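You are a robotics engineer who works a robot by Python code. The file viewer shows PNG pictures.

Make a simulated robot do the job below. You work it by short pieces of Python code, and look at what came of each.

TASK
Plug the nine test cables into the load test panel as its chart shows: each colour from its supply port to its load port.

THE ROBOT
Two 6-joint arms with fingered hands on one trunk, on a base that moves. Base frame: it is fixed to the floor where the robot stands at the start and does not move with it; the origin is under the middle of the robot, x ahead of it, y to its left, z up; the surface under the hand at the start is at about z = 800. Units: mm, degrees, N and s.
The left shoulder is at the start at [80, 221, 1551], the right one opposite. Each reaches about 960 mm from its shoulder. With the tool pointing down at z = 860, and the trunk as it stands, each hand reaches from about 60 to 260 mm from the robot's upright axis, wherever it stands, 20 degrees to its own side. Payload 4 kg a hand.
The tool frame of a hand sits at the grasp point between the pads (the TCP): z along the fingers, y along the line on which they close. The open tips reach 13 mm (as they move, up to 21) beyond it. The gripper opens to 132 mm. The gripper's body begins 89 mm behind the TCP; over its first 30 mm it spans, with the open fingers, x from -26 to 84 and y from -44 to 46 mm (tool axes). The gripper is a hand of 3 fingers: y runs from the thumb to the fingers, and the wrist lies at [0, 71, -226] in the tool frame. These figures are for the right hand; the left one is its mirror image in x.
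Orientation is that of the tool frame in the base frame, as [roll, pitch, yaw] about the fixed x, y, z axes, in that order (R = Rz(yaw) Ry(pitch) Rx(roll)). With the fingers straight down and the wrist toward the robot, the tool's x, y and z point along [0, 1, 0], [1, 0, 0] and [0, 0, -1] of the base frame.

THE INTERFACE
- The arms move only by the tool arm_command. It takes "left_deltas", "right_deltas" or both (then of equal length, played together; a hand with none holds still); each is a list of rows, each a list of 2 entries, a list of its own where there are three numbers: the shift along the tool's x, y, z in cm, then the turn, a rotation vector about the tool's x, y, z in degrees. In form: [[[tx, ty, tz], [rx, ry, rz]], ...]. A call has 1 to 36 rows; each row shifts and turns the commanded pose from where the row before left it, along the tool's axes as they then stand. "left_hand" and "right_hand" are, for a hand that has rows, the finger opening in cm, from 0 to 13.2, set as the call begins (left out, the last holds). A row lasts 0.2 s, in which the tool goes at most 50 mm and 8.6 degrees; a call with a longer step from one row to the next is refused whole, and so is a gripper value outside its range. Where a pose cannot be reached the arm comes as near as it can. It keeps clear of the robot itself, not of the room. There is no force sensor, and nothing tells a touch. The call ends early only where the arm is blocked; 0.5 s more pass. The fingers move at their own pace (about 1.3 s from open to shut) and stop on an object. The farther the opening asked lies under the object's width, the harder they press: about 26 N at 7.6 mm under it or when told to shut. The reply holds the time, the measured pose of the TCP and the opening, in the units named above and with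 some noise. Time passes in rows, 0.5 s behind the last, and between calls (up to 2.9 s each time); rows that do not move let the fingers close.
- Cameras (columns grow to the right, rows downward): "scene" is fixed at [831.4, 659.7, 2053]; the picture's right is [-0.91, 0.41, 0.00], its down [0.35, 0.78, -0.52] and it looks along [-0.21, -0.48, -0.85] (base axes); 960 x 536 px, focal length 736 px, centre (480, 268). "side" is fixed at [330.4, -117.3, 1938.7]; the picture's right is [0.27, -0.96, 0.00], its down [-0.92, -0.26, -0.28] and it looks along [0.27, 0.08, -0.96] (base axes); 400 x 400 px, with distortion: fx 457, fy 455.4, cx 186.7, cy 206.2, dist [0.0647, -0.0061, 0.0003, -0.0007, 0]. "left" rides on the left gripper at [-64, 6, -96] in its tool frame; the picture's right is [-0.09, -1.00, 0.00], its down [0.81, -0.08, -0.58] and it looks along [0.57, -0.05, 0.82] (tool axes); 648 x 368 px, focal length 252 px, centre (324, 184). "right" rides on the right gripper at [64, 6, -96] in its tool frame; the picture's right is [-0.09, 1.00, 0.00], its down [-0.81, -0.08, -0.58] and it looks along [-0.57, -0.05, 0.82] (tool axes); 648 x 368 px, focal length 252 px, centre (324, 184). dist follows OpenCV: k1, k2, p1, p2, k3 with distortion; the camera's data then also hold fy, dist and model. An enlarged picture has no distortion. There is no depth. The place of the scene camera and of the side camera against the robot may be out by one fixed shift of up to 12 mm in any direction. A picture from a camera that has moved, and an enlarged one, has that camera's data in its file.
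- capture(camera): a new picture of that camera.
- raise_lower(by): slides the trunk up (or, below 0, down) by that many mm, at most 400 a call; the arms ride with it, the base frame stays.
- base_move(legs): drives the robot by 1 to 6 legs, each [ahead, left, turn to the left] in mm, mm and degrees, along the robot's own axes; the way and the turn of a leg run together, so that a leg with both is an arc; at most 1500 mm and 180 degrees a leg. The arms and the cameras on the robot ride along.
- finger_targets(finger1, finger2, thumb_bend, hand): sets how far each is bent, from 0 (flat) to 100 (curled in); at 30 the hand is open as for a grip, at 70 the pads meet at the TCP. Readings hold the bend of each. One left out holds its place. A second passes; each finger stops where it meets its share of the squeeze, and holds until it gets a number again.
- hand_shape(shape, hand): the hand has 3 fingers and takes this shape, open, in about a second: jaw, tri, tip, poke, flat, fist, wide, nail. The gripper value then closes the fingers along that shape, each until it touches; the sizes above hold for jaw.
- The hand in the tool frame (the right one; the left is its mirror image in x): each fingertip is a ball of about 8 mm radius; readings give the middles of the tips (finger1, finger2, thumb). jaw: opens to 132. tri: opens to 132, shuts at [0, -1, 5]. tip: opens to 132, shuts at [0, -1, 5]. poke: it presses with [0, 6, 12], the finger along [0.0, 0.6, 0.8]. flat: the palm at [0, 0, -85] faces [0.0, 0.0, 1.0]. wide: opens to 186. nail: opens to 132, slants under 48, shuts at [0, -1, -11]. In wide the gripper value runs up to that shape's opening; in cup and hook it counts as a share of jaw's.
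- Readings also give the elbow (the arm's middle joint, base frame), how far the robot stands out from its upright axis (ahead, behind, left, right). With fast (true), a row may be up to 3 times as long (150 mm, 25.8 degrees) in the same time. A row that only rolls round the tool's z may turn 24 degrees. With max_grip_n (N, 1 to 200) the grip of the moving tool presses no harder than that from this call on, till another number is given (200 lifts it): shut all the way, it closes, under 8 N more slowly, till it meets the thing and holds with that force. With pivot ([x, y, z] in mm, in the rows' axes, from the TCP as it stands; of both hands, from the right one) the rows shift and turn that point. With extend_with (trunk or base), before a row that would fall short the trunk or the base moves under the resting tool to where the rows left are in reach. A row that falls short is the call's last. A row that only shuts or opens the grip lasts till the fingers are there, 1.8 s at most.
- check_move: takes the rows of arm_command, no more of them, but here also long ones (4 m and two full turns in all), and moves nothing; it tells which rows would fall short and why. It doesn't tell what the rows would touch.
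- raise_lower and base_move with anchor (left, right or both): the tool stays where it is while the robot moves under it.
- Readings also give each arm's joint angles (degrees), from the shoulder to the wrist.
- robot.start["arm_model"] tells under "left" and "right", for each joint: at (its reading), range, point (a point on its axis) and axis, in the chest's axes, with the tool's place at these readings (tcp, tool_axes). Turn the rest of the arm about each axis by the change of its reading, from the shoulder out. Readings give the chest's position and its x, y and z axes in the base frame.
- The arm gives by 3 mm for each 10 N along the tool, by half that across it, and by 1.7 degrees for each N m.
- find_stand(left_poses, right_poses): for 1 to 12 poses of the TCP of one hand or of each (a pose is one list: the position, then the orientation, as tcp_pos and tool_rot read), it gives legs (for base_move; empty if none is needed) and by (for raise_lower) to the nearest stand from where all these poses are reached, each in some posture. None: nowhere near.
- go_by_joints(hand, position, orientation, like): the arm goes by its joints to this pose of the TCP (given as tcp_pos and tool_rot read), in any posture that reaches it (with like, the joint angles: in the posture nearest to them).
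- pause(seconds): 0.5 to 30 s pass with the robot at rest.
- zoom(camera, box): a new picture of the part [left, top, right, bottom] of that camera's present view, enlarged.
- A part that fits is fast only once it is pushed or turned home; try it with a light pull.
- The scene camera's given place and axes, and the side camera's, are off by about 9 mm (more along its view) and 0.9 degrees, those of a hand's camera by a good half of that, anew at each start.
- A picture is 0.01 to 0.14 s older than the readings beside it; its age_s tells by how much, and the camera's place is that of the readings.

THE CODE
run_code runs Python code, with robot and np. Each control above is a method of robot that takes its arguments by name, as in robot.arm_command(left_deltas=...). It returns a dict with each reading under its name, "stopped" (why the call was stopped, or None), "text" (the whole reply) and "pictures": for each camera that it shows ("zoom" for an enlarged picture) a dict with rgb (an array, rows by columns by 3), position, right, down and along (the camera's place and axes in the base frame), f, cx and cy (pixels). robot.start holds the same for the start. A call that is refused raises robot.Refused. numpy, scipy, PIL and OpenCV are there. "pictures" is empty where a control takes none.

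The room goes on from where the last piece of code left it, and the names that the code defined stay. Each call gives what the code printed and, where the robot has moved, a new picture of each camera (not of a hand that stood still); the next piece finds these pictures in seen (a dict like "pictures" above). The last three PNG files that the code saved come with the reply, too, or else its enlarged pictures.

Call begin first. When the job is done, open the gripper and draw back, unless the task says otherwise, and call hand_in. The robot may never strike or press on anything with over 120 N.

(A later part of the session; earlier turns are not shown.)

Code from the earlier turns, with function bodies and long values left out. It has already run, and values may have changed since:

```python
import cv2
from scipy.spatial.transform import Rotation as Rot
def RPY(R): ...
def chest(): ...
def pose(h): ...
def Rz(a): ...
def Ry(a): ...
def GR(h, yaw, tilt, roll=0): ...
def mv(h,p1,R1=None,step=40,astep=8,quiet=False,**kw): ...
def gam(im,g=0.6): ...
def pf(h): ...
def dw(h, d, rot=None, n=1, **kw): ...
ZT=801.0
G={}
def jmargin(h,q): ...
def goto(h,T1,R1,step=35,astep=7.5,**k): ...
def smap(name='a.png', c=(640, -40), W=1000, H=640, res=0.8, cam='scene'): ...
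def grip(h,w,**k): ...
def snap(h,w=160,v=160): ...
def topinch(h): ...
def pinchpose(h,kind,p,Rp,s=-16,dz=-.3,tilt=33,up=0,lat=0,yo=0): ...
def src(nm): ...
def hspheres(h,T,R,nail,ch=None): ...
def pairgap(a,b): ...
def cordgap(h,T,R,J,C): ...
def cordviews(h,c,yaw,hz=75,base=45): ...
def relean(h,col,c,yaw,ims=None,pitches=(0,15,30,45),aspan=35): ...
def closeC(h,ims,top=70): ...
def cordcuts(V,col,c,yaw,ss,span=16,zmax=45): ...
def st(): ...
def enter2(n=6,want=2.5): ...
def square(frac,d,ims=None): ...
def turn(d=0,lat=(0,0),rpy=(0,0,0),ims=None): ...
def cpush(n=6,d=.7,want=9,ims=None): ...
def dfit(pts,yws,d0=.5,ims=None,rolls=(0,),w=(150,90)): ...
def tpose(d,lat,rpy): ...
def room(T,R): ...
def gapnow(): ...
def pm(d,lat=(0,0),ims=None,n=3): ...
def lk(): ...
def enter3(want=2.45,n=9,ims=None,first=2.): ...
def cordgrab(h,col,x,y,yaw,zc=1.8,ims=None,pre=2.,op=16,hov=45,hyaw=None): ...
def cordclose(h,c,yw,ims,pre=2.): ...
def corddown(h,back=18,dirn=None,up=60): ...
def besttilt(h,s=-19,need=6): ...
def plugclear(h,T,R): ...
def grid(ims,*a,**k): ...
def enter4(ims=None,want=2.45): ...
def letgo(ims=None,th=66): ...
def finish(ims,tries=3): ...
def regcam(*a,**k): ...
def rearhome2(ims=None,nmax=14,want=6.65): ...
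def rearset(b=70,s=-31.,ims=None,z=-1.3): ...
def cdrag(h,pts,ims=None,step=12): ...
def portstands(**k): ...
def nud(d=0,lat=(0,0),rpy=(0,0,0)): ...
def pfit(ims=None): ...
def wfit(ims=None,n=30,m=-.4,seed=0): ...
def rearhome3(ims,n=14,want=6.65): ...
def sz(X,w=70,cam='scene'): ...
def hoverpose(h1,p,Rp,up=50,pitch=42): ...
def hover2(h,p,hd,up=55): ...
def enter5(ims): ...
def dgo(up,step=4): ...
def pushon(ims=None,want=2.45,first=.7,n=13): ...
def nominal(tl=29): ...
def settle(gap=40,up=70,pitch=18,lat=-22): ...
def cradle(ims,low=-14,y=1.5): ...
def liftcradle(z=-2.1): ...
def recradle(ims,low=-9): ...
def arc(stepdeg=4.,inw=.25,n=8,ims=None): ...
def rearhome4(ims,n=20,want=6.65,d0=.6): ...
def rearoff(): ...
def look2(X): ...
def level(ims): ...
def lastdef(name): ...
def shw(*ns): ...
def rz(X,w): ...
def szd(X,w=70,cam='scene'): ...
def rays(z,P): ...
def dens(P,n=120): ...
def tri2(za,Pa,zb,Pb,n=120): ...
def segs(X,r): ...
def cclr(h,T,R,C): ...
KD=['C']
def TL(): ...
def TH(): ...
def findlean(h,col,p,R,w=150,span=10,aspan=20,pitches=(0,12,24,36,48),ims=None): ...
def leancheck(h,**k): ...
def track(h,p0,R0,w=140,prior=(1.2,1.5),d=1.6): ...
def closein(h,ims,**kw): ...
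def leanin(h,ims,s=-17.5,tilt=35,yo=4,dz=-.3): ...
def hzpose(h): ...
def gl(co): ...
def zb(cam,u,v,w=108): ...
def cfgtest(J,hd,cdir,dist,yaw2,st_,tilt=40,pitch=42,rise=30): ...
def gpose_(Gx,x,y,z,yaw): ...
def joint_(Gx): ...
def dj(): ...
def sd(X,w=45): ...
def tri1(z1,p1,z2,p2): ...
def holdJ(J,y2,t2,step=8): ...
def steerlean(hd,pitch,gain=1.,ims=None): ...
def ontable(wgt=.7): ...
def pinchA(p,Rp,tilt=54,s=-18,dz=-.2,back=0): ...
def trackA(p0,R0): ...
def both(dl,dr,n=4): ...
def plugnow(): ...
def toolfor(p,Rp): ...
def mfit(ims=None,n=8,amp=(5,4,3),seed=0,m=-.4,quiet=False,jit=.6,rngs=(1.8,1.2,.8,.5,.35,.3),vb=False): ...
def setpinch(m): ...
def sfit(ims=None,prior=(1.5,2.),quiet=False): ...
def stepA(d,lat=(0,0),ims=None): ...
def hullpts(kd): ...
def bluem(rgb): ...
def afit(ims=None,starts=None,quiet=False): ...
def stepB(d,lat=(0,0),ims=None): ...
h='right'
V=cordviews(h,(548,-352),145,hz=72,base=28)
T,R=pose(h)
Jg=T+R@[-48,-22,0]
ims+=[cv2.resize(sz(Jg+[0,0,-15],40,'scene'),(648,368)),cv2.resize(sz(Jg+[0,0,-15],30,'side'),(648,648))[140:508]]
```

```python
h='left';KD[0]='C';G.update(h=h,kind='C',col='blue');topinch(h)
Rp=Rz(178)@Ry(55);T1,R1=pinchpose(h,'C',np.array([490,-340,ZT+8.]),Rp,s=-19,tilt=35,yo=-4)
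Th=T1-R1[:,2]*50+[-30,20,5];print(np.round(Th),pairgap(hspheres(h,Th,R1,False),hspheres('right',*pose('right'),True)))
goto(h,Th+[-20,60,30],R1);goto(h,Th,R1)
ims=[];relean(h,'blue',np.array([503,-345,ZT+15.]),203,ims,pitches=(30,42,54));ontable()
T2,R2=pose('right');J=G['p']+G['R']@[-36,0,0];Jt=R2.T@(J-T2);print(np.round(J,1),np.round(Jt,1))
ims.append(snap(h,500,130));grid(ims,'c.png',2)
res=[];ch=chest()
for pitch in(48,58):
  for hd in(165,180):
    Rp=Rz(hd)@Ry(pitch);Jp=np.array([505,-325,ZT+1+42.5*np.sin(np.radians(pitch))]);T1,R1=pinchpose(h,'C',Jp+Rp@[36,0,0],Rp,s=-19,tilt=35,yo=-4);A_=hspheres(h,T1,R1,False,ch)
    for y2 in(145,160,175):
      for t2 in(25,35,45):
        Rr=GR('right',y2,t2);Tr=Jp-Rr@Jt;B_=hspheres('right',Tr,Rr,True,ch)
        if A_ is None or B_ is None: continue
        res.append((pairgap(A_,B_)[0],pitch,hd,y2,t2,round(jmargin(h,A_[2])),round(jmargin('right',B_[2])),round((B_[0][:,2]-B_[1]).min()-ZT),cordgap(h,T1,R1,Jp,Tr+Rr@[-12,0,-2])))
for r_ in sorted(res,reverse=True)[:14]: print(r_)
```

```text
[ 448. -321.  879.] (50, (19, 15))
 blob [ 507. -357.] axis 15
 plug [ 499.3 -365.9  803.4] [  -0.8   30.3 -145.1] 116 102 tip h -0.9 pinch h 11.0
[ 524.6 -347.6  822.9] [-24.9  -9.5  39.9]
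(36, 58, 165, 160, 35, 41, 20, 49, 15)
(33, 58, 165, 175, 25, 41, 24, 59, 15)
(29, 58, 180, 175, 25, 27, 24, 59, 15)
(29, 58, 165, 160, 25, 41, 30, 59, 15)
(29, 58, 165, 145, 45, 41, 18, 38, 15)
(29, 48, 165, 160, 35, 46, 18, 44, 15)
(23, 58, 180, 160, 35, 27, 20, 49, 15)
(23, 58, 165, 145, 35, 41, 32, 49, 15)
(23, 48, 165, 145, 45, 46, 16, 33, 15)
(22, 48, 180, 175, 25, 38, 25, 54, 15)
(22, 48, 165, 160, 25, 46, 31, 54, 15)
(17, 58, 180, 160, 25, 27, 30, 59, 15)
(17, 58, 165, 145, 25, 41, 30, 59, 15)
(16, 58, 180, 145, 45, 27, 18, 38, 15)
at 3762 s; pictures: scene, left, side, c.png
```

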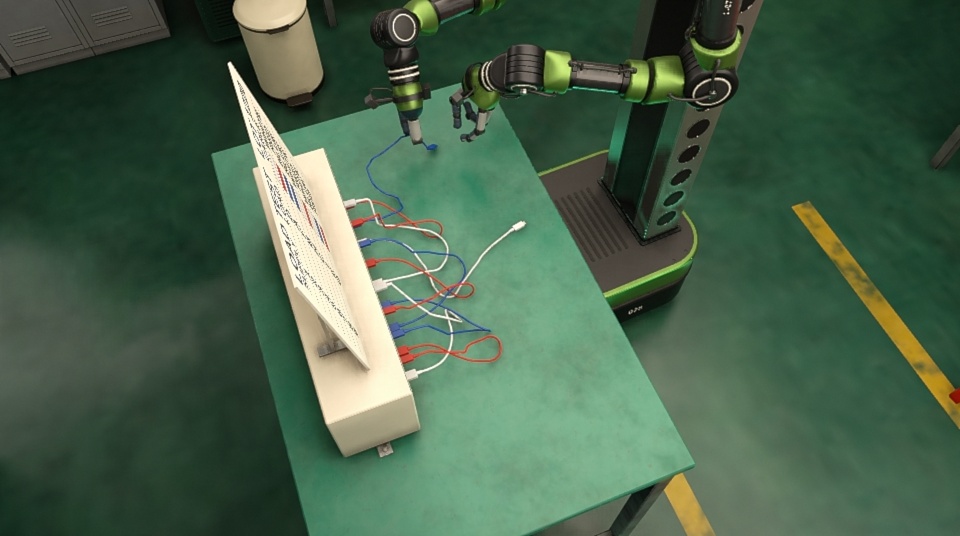

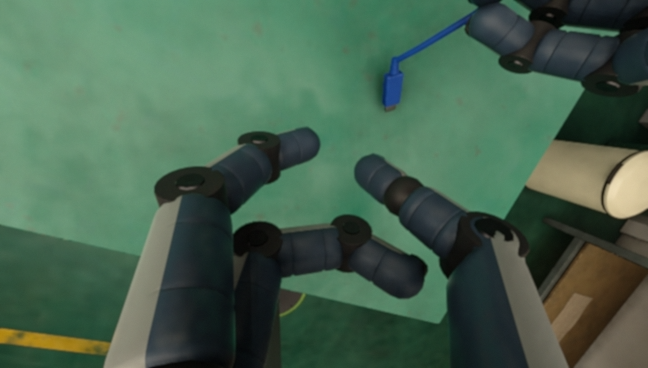

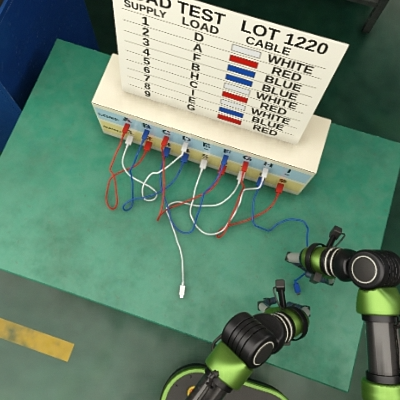

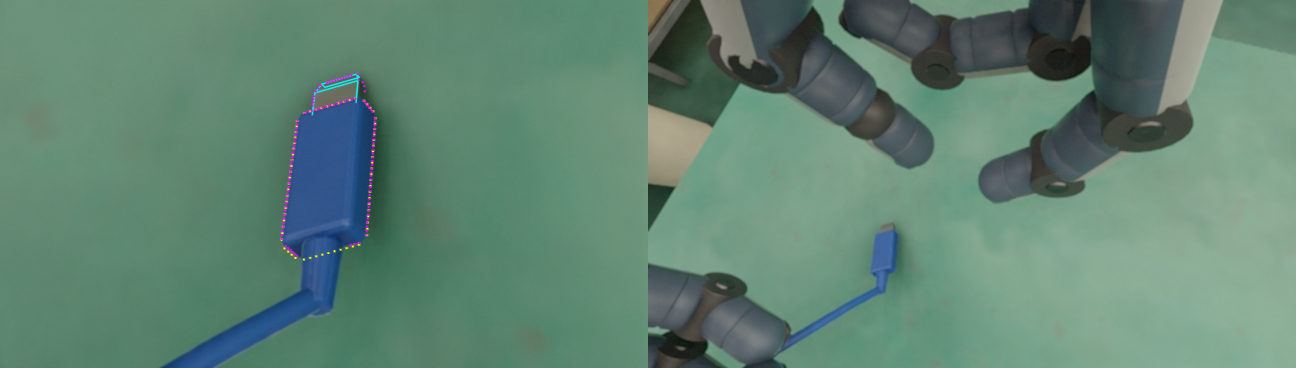

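```python
def leanto(hd,pitch,y2=None,t2=None,ims=None,gain=1.):
    p,R=G['p'],G['R'];tip=p+R@[TL(),0,0];J=p+R@[-36,0,0];Rn=Rz(hd)@Ry(pitch);Jn=J+(tip-Rn@[36+TL(),0,0]-J)*gain
    T2,R2=pose('right');jt=R2.T@(J-T2);Rr=R2 if y2 is None else GR('right',y2,t2)
    r=mv('right',Jn-Rr@jt,Rr,step=3,astep=2,quiet=True);pt=RPY(R)[1];Rm=Rot.from_matrix(np.array([R,Rn,Rn])).mean().as_matrix()
    findlean('left',G['col'],tip-Rm@[TL(),0,0],Rm,pitches=sorted({round(pt),round((pt+pitch)/2),pitch,pitch-12}),span=12,aspan=28,ims=ims);ontable()
ims=[]
leanto(195,34,167,16,ims);leanto(175,40,162,32,ims)
ims.append(snap(h,500,130));grid(ims,'c.png',2)
```

```text
plug [ 503.3 -368.   803.2] [  -3.7   -0.3 -154.8] 119 115 tip h 2.3 pinch h 2.1
 plug [ 503.3 -368.   803.2] [  -3.2   -0.6 -155. ] 119 114 tip h 2.3 pinch h 2.0
at 3767 s; pictures: scene, right, side, c.png
```

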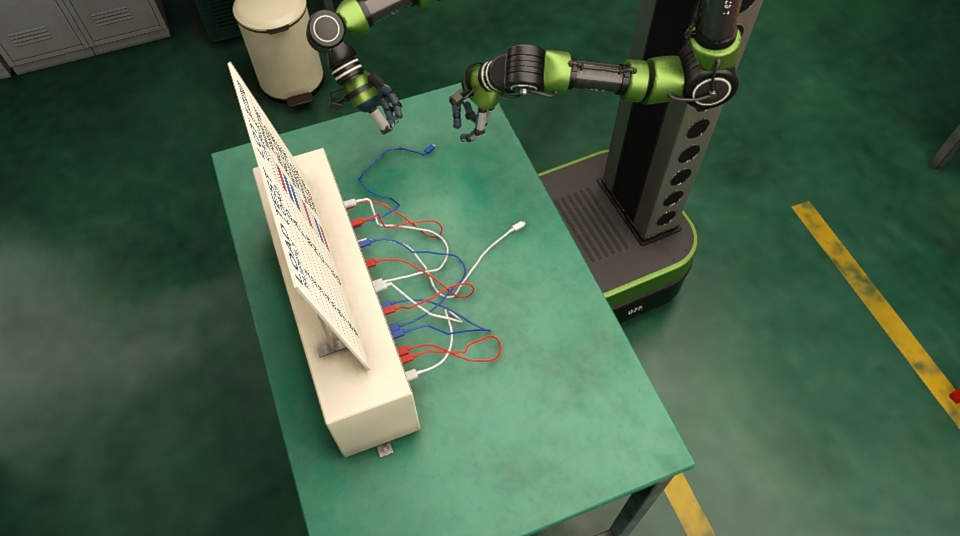

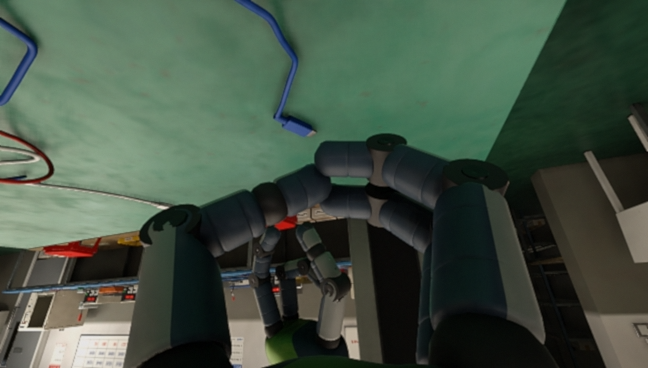

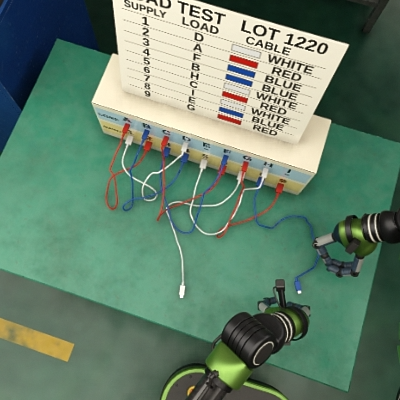

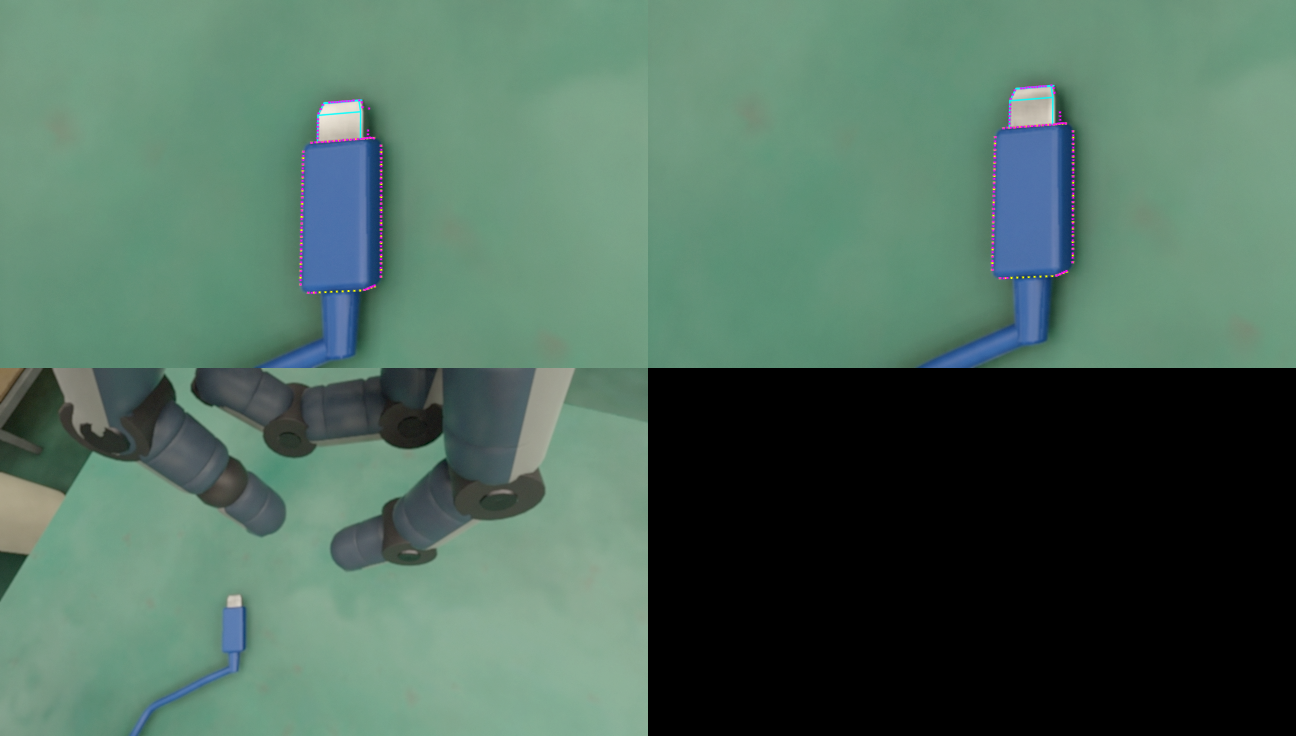

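```python
Jf=G['p']+G['R']@[-36,0,0];print(np.round(Jf))
dw('left',[-25,40,25],n=4)
h='right';ims=[];grip(h,14,max_grip_n=200)
g_=Jf[:2]-(Rz(137)@[35,0,0])[:2]
c_,yw=cordgrab(h,'blue',g_[0],g_[1],137,1.8,ims,op=14,hyaw=140)
print(np.linalg.norm(c_[:2]-Jf[:2]))
cdrag(h,[(c_[0]+2,c_[1]-6,152,34)],step=4);ims.append(snap(h,300,185));pf(h)
grid(ims,'a.png',2)
```

```text
[ 536. -353.  802.]
 cord [ 559.8 -379.1  802.8] yaw 135.8 n 15 dia 3.2
 cord [ 559.9 -379.   802.8] yaw 135.5 n 8 dia 3.2
[76.0, 76.0, 61.0] [[12.6, 4.3, -10.3], [-12.4, 3.7, -9.8], [0.0, -5.6, -11.7]] 0.0 nail
35.101340838105
[76.0, 76.0, 61.0] [[12.6, 4.3, -10.3], [-12.4, 3.7, -9.8], [0.0, -5.6, -11.7]] 0.0 nail
at 3779 s; pictures: scene, right, left, side, a.png
```

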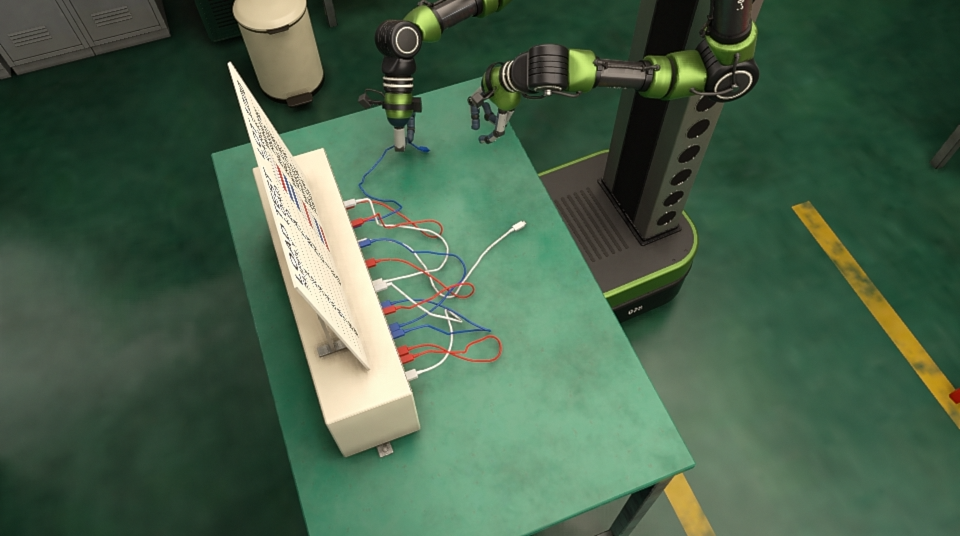

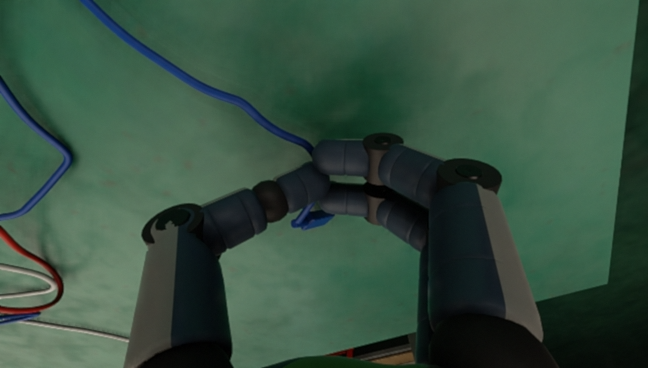

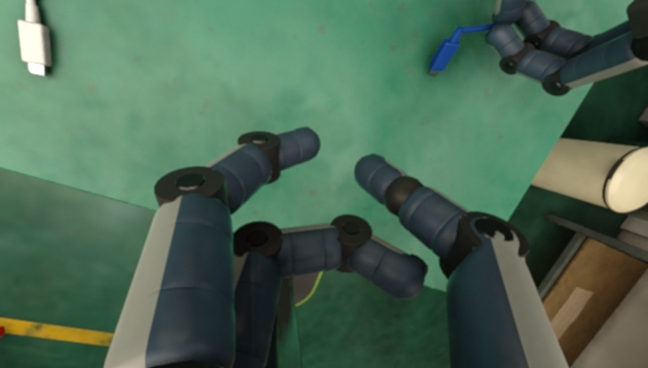

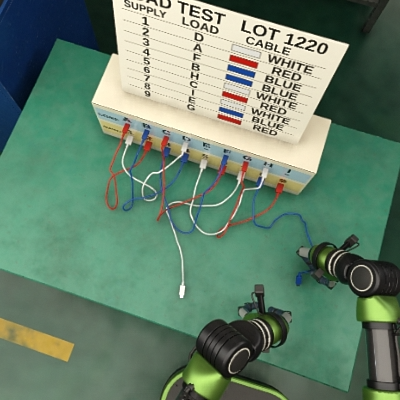

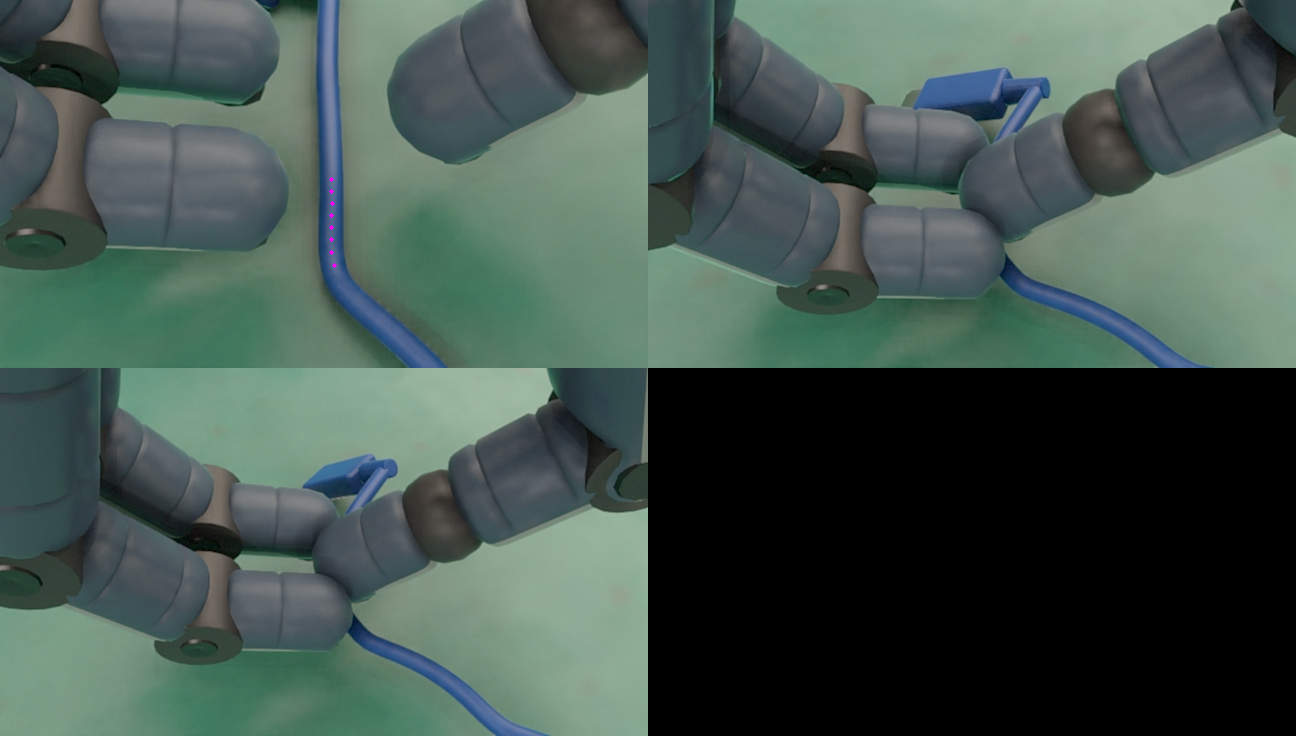

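```python
h='left';G['h']=h;dw(h,[25,-50,-20],n=5)
ims=[];relean(h,'blue',np.array([522,-366,ZT+15.]),198,ims,pitches=(25,37,49));ontable()
T2,R2=pose('right');J=G['p']+G['R']@[-36,0,0];Jt=R2.T@(J-T2);print(np.round(J,1),np.round(Jt,1));tip_=G['p']+G['R']@[6.5,0,0]
grid(ims,'c.png',1)
res=[];ch=chest()
for pitch in(52,62,72):
  for hd in(160,175):
    Rp=Rz(hd)@Ry(pitch);Jp=tip_-Rp@[42.5,0,0];T1,R1=pinchpose(h,'C',Jp+Rp@[36,0,0],Rp,s=-19,tilt=35,yo=-4);A_=hspheres(h,T1,R1,False,ch)
    for y2 in(150,165,180):
      for t2 in(0,12,24):
        Rr=GR('right',y2,t2);Tr=Jp-Rr@Jt;B_=hspheres('right',Tr,Rr,True,ch)
        if A_ is None or B_ is None: continue
        res.append((pairgap(A_,B_)[0],pitch,hd,y2,t2,round(jmargin(h,A_[2])),round(jmargin('right',B_[2])),round((B_[0][:,2]-B_[1]).min()-ZT),cordgap(h,T1,R1,Jp,Tr+Rr@[-12,0,-2])))
for r_ in sorted(res,reverse=True)[:22]: print(r_)
```

```text
blob [ 527. -359.] axis 175
 plug [ 518.6 -363.5  804.1] [  -1.2   41.  -163.5] 116 102 tip h -1.2 pinch h 14.2
[ 544.3 -355.2  829.2] [-28.4 -18.5  -7.4]
(14, 72, 160, 180, 12, 29, 26, 27, 13)
(14, 62, 160, 180, 24, 38, 11, 16, 13)
(12, 72, 160, 180, 24, 29, 16, 19, 11)
(11, 72, 175, 180, 0, 12, 32, 35, 12)
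(11, 72, 160, 165, 0, 29, 39, 35, 12)
(11, 62, 175, 180, 12, 24, 27, 24, 11)
(11, 62, 160, 165, 12, 38, 34, 24, 11)
(11, 52, 175, 180, 24, 34, 3, 12, 11)
(11, 52, 160, 165, 24, 46, 23, 12, 11)
(10, 52, 160, 180, 24, 46, 6, 12, 14)
(9, 72, 175, 180, 12, 12, 27, 27, 10)
(9, 72, 160, 165, 12, 29, 33, 27, 10)
(9, 62, 175, 180, 24, 24, 10, 16, 10)
(9, 62, 160, 165, 24, 38, 26, 16, 10)
(8, 72, 175, 180, 24, 12, 15, 19, 8)
(8, 72, 160, 180, 0, 29, 31, 35, 14)
(8, 72, 160, 165, 24, 29, 29, 19, 8)
(8, 62, 160, 180, 12, 38, 27, 24, 14)
(6, 52, 175, 165, 24, 34, 22, 12, 8)
(6, 52, 160, 150, 24, 46, 35, 12, 8)
(5, 72, 175, 165, 12, 12, 34, 27, 6)
(5, 72, 175, 165, 0, 12, 40, 35, 8)
at 3781 s; pictures: scene, left, side, c.png
```

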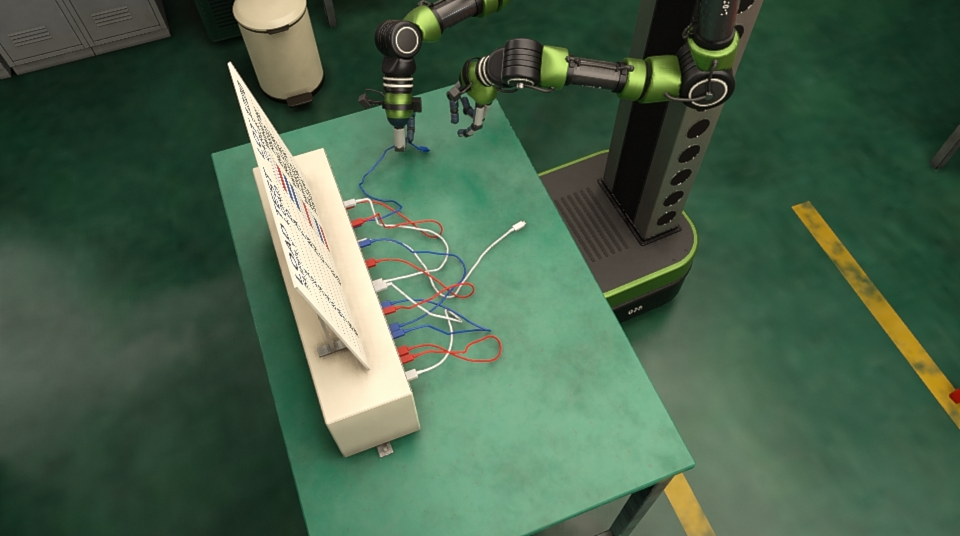

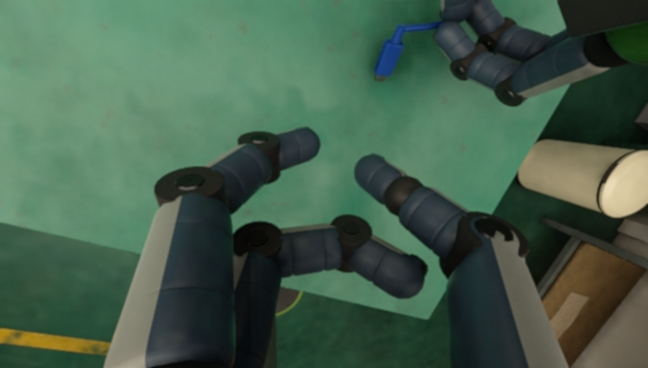

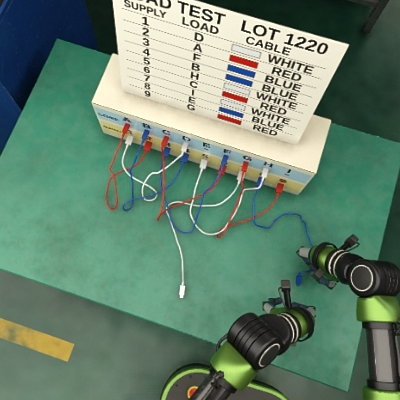

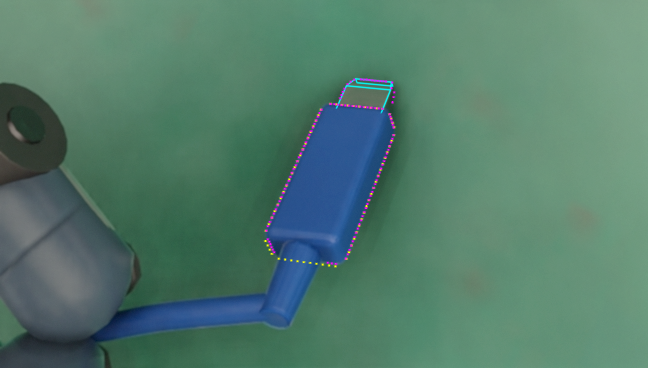

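```python
import inspect
ims=[]
print(G['p'],RPY(G['R']))
leanto(180,48,162,7,ims)
print(G['p'],RPY(G['R']))
hzpose('right')
grid(ims,'a.png',2)
```

```text
[ 518.24 -362.94  805.61] [  -1.25   41.01 -163.54]
 plug [ 518.  -365.   803.7] [  -9.4   51.3 -178.5] 115 104 tip h -2.4 pinch h 16.0
[ 517.45 -364.14  806.06] [  -9.43   51.31 -178.48]
at 3783 s; pictures: scene, right, side, a.png
```

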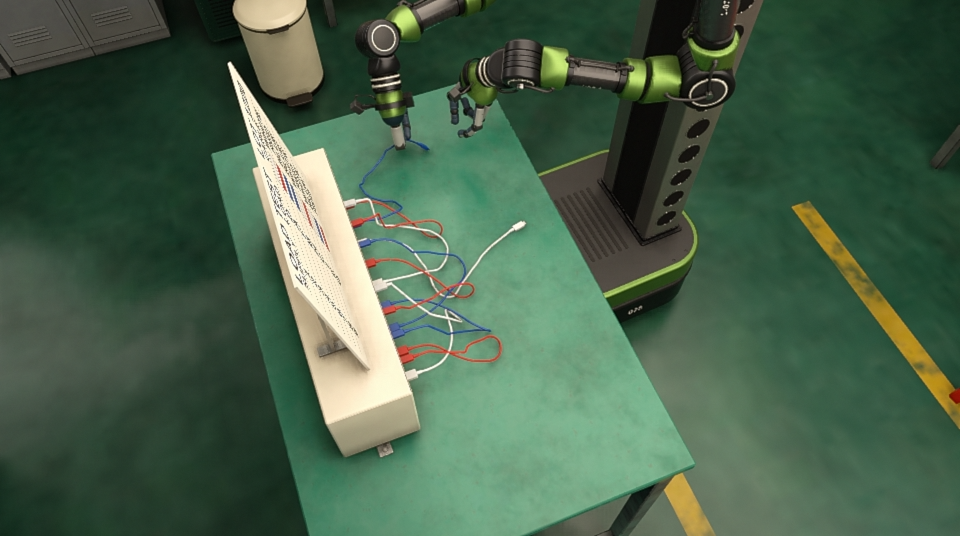

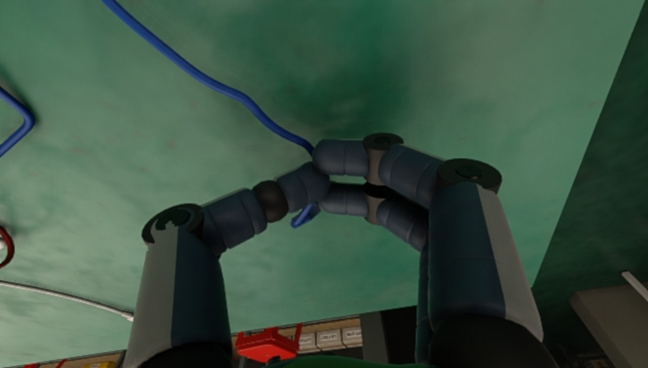

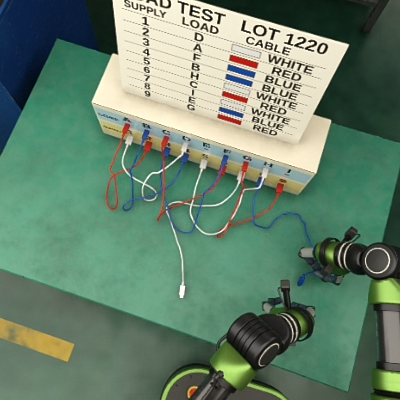

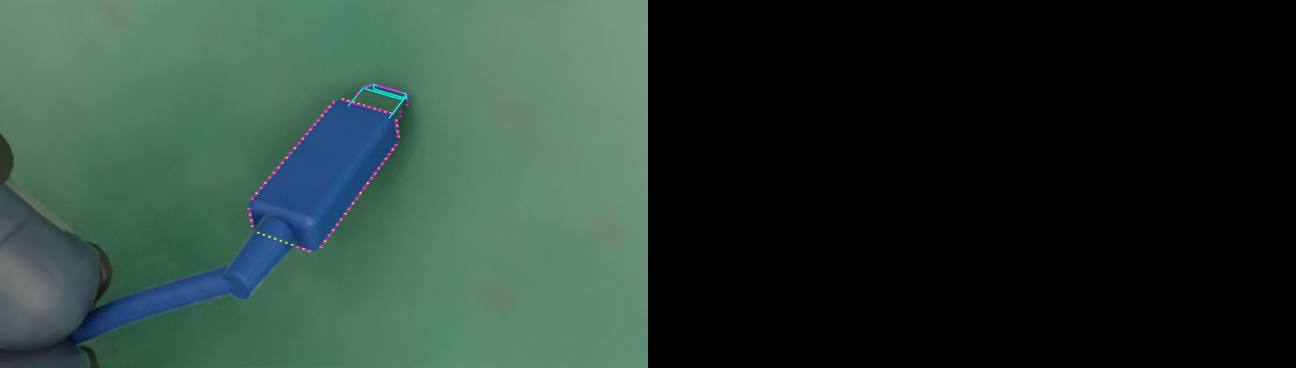

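```python
ims=[]
leanto(170,60,173,12,ims)
print(G['p'],RPY(G['R']))
print(hzpose('right'))
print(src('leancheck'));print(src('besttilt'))
for tl in (30,35,40):
    print(tl,leancheck('left',s=-19,tilt=tl,yo=-4))
grid(ims,'a.png',2)
```

```text
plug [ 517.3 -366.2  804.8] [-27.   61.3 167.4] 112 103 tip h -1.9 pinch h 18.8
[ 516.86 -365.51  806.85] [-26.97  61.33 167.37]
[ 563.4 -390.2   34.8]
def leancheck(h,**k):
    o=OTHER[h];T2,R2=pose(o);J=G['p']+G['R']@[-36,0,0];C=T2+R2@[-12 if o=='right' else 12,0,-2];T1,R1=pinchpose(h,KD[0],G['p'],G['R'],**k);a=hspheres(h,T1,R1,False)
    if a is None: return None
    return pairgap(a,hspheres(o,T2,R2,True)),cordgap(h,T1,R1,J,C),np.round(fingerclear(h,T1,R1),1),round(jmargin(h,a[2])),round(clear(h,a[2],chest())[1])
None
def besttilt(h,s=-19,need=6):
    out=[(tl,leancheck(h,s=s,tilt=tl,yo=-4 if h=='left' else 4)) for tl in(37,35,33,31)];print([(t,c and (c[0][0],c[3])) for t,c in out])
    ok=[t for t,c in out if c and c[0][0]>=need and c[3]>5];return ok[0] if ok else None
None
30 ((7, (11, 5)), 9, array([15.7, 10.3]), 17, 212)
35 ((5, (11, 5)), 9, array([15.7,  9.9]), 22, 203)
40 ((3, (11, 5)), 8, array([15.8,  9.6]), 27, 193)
at 3785 s; pictures: scene, right, side, a.png
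```

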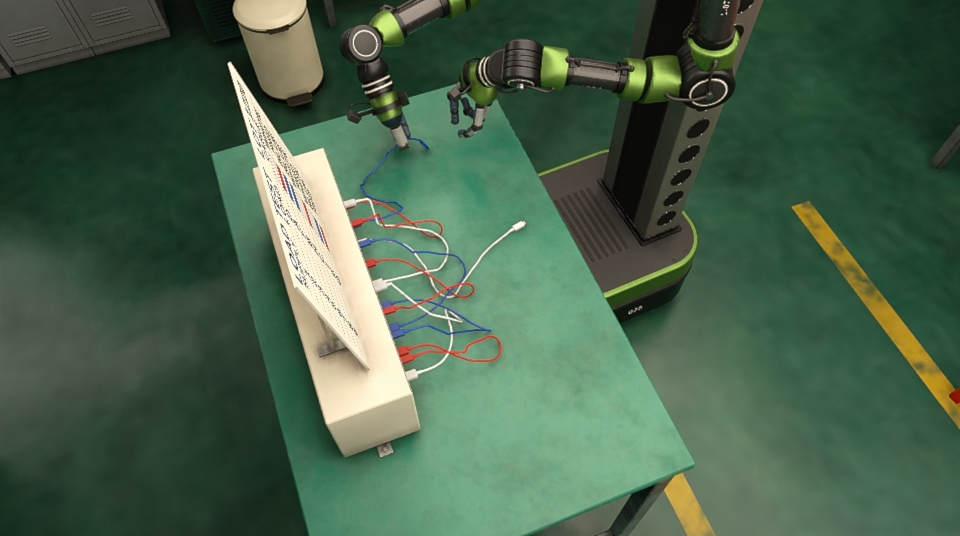

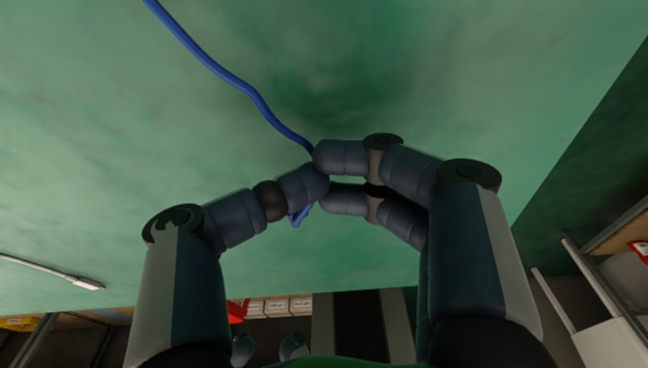

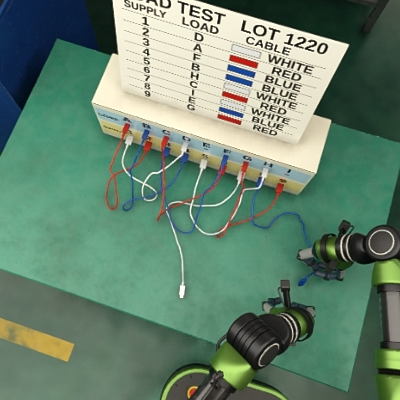

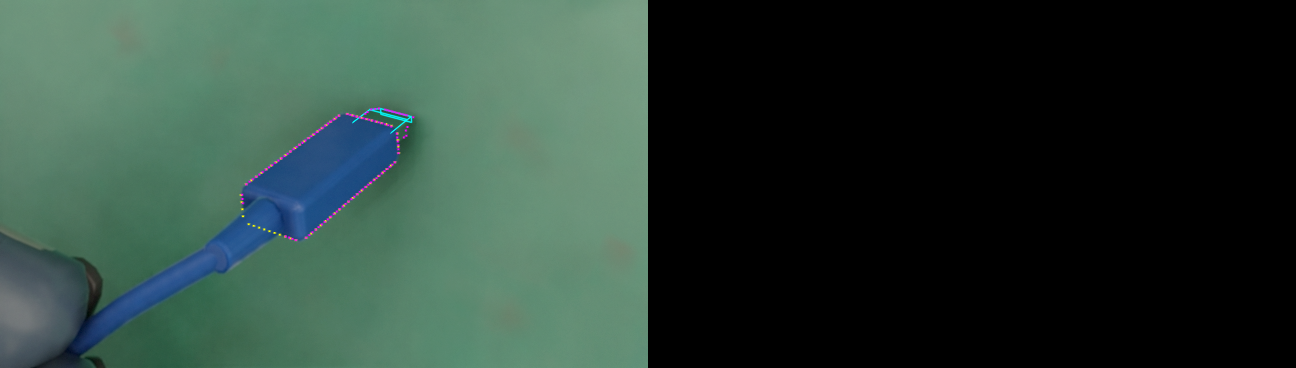

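```python
p,R=G['p'],G['R'];J=p+R@[-36,0,0];T2,R2=pose('right');jt=R2.T@(J-T2);print(jt,J,T2)
print('width axis',R[:,1],'normal',R[:,2])
for tl in(31,35):
  T1,R1=pinchpose('left','C',p,R,s=-19,tilt=tl,yo=-4);a=hspheres('left',T1,R1,False)
  for y2 in(160,173,185,195):
    out=[]
    for t2 in(6,12,18,24):
        Rr=GR('right',y2,t2);Tn=J-Rr@jt;b=hspheres('right',Tn,Rr,True)
        out.append(None if b is None else (pairgap(a,b)[0],round(jmargin('right',b[2])),round(Tn[2]-ZT)))
    print(tl,y2,out)
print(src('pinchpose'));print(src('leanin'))
```

```text
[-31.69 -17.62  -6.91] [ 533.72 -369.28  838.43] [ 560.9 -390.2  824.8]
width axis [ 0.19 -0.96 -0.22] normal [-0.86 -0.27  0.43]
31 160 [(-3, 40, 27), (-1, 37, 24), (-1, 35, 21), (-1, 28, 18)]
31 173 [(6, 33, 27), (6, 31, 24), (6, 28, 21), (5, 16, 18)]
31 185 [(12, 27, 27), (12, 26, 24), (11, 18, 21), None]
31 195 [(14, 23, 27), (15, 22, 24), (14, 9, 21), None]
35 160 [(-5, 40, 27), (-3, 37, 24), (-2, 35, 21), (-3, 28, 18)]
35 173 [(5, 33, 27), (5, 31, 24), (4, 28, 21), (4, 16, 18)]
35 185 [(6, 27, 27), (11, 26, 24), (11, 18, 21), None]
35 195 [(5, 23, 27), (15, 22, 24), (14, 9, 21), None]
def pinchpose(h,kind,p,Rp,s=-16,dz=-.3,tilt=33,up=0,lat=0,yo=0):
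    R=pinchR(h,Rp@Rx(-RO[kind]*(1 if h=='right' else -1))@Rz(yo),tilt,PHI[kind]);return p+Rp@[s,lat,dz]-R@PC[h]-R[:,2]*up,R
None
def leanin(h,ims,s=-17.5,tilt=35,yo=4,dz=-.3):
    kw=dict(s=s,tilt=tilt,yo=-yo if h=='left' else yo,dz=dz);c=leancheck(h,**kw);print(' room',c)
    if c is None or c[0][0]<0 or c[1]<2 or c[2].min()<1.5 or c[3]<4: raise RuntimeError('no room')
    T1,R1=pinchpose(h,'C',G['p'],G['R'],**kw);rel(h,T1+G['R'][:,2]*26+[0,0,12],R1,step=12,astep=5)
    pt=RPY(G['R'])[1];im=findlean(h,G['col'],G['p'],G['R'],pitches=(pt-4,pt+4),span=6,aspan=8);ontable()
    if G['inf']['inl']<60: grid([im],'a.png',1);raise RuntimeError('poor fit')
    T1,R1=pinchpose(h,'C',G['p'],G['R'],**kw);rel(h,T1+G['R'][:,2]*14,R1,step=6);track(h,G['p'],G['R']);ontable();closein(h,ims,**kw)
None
at 3785 s; pictures: none, as the robot has not moved
```

```python
ims=[]
leanto(170,59,184,12,ims)
print(G['p'],RPY(G['R']),G['R'][:,1])
print(hzpose('right'))
for tl in (30,33,36):
    print(tl,leancheck('left',s=-19,tilt=tl,yo=-4))
grid(ims,'a.png',2)
```

```text
plug [ 518.3 -366.7  804.3] [-23.7  59.5 169.2] 114 107 tip h -2.3 pinch h 17.9
[ 517.77 -365.83  806.61] [-23.67  59.46 169.21] [ 0.17 -0.96 -0.2 ]
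[ 568.7 -384.6   34.7]
30 ((12, (11, 5)), 11, array([14.7, 10. ]), 18, 207)
33 ((11, (11, 5)), 11, array([14.8,  9.7]), 21, 201)
36 ((10, (11, 5)), 11, array([14.8,  9.5]), 25, 195)
at 3787 s; pictures: scene, right, side, a.png
```

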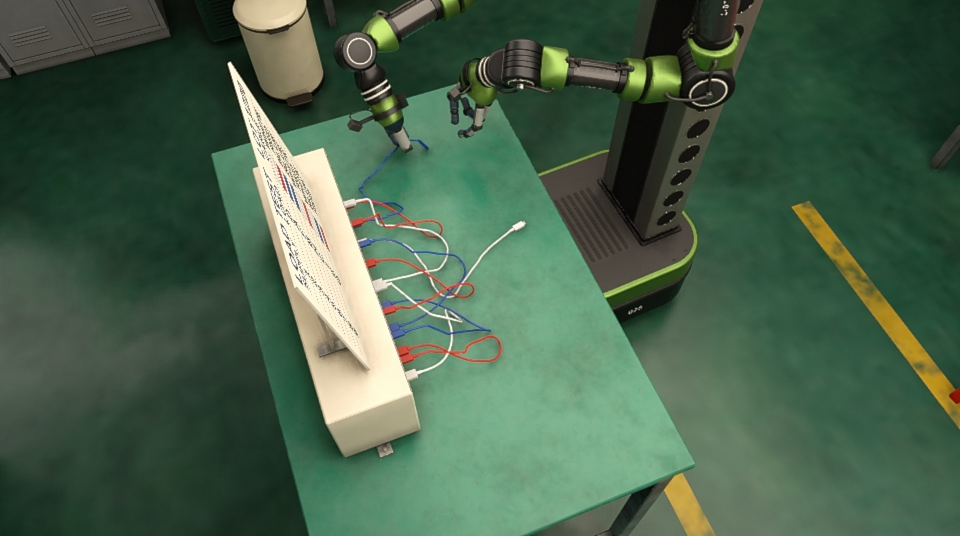

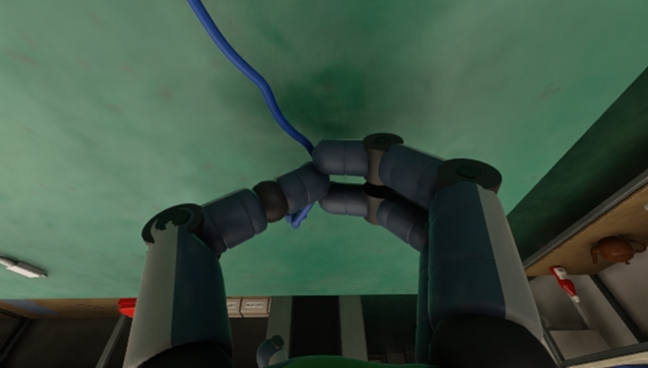

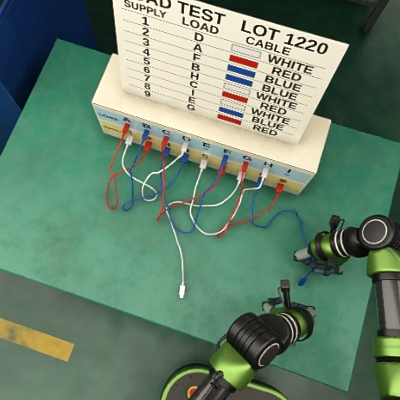

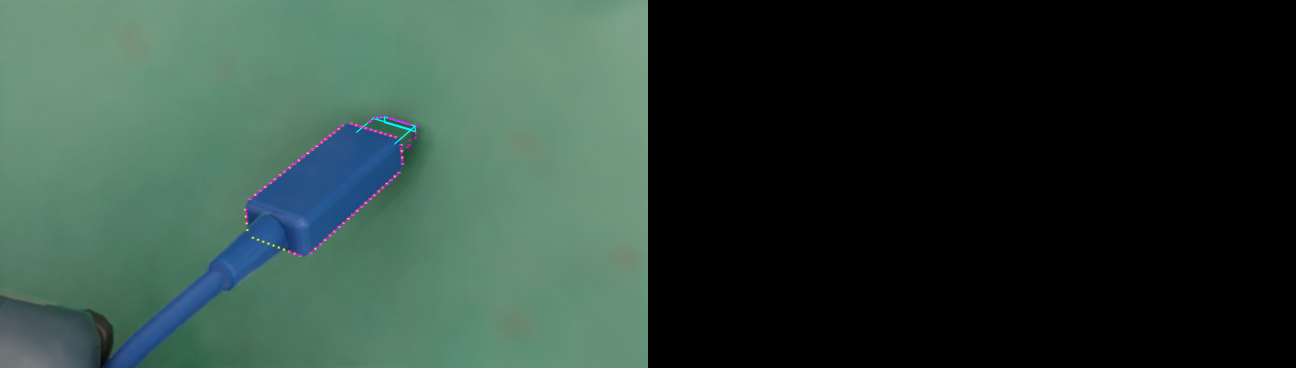

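```python
ims=[];h='left';G['h']='left'
leanin(h,ims,s=-19,tilt=35,dz=-.5)
print(G['p'],RPY(G['R']))
grid(ims,'a.png',2)
```

```text
room ((11, (11, 5)), 11, array([14.7,  9.5]), 24, 197)
 plug [ 518.3 -365.3  803.7] [-20.6  60.1 170.9] 112 111 tip h -3.0 pinch h 17.4
 plug [ 518.4 -366.3  804.9] [-20.8  60.1 171.2] 100 98
 plug [ 517.8 -366.2  805.7] [-20.6  60.2 171.8] 58 49
 err [ 1.2  0.5 -0.3]
 tips in plug frame [-19.58 -18.87  -1.28] [-21.    18.73   1.28] [65.0, 100.0, 65.0]
[ 517.8  -366.23  805.69] [-20.62  60.25 171.77]
at 3791 s; pictures: scene, left, side, a.png
```

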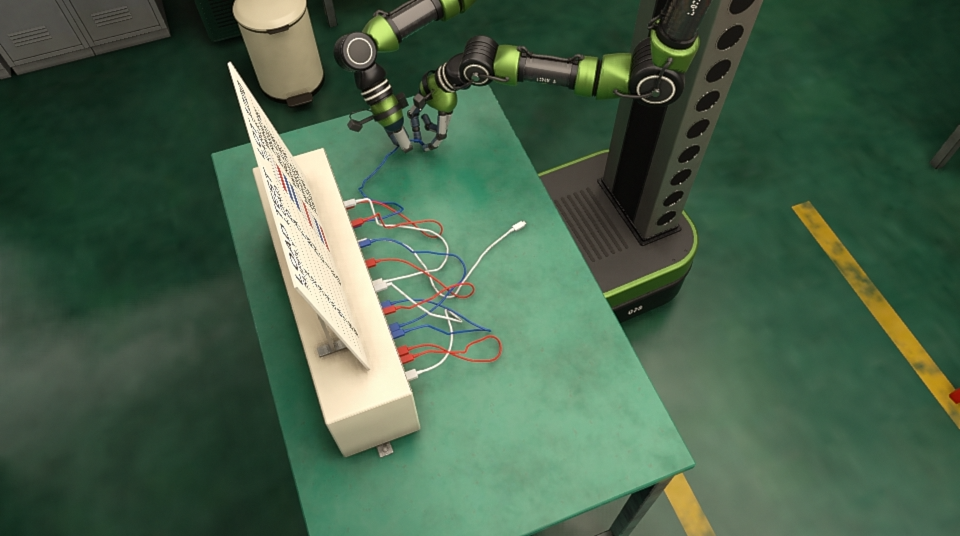

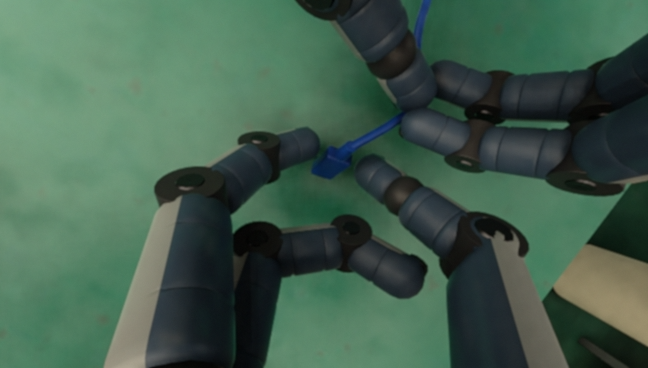

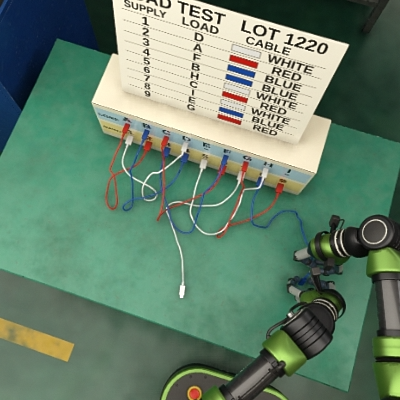

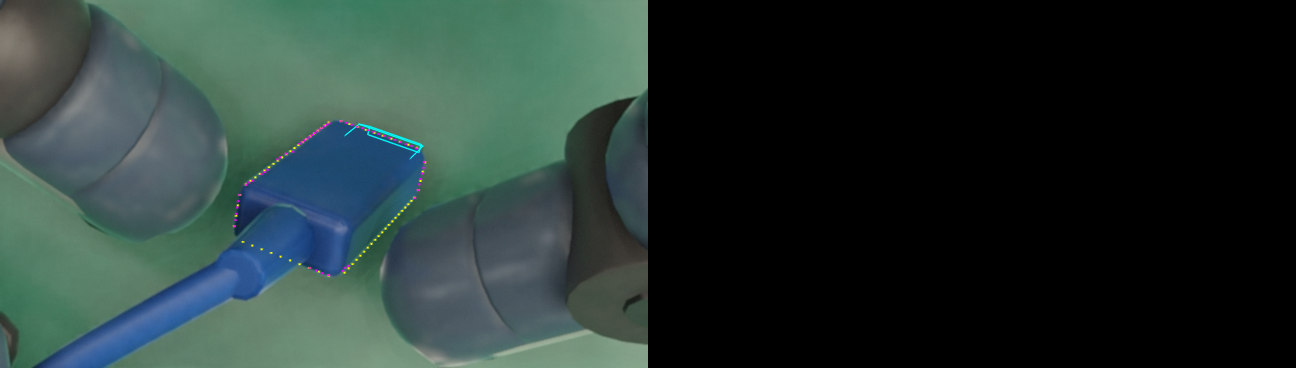

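```python
ims=[]
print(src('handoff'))
ok=closeC(h,ims);print(ok)
grid(ims,'a.png',2)
```

```text
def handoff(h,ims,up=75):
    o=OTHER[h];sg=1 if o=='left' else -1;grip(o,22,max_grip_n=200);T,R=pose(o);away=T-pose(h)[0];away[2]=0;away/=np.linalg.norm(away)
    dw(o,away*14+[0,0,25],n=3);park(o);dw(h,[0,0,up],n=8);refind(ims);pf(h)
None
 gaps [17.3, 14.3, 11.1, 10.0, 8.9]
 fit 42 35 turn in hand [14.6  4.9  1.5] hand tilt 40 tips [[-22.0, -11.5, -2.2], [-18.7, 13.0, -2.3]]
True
at 3799 s; pictures: scene, left, side, a.png
```

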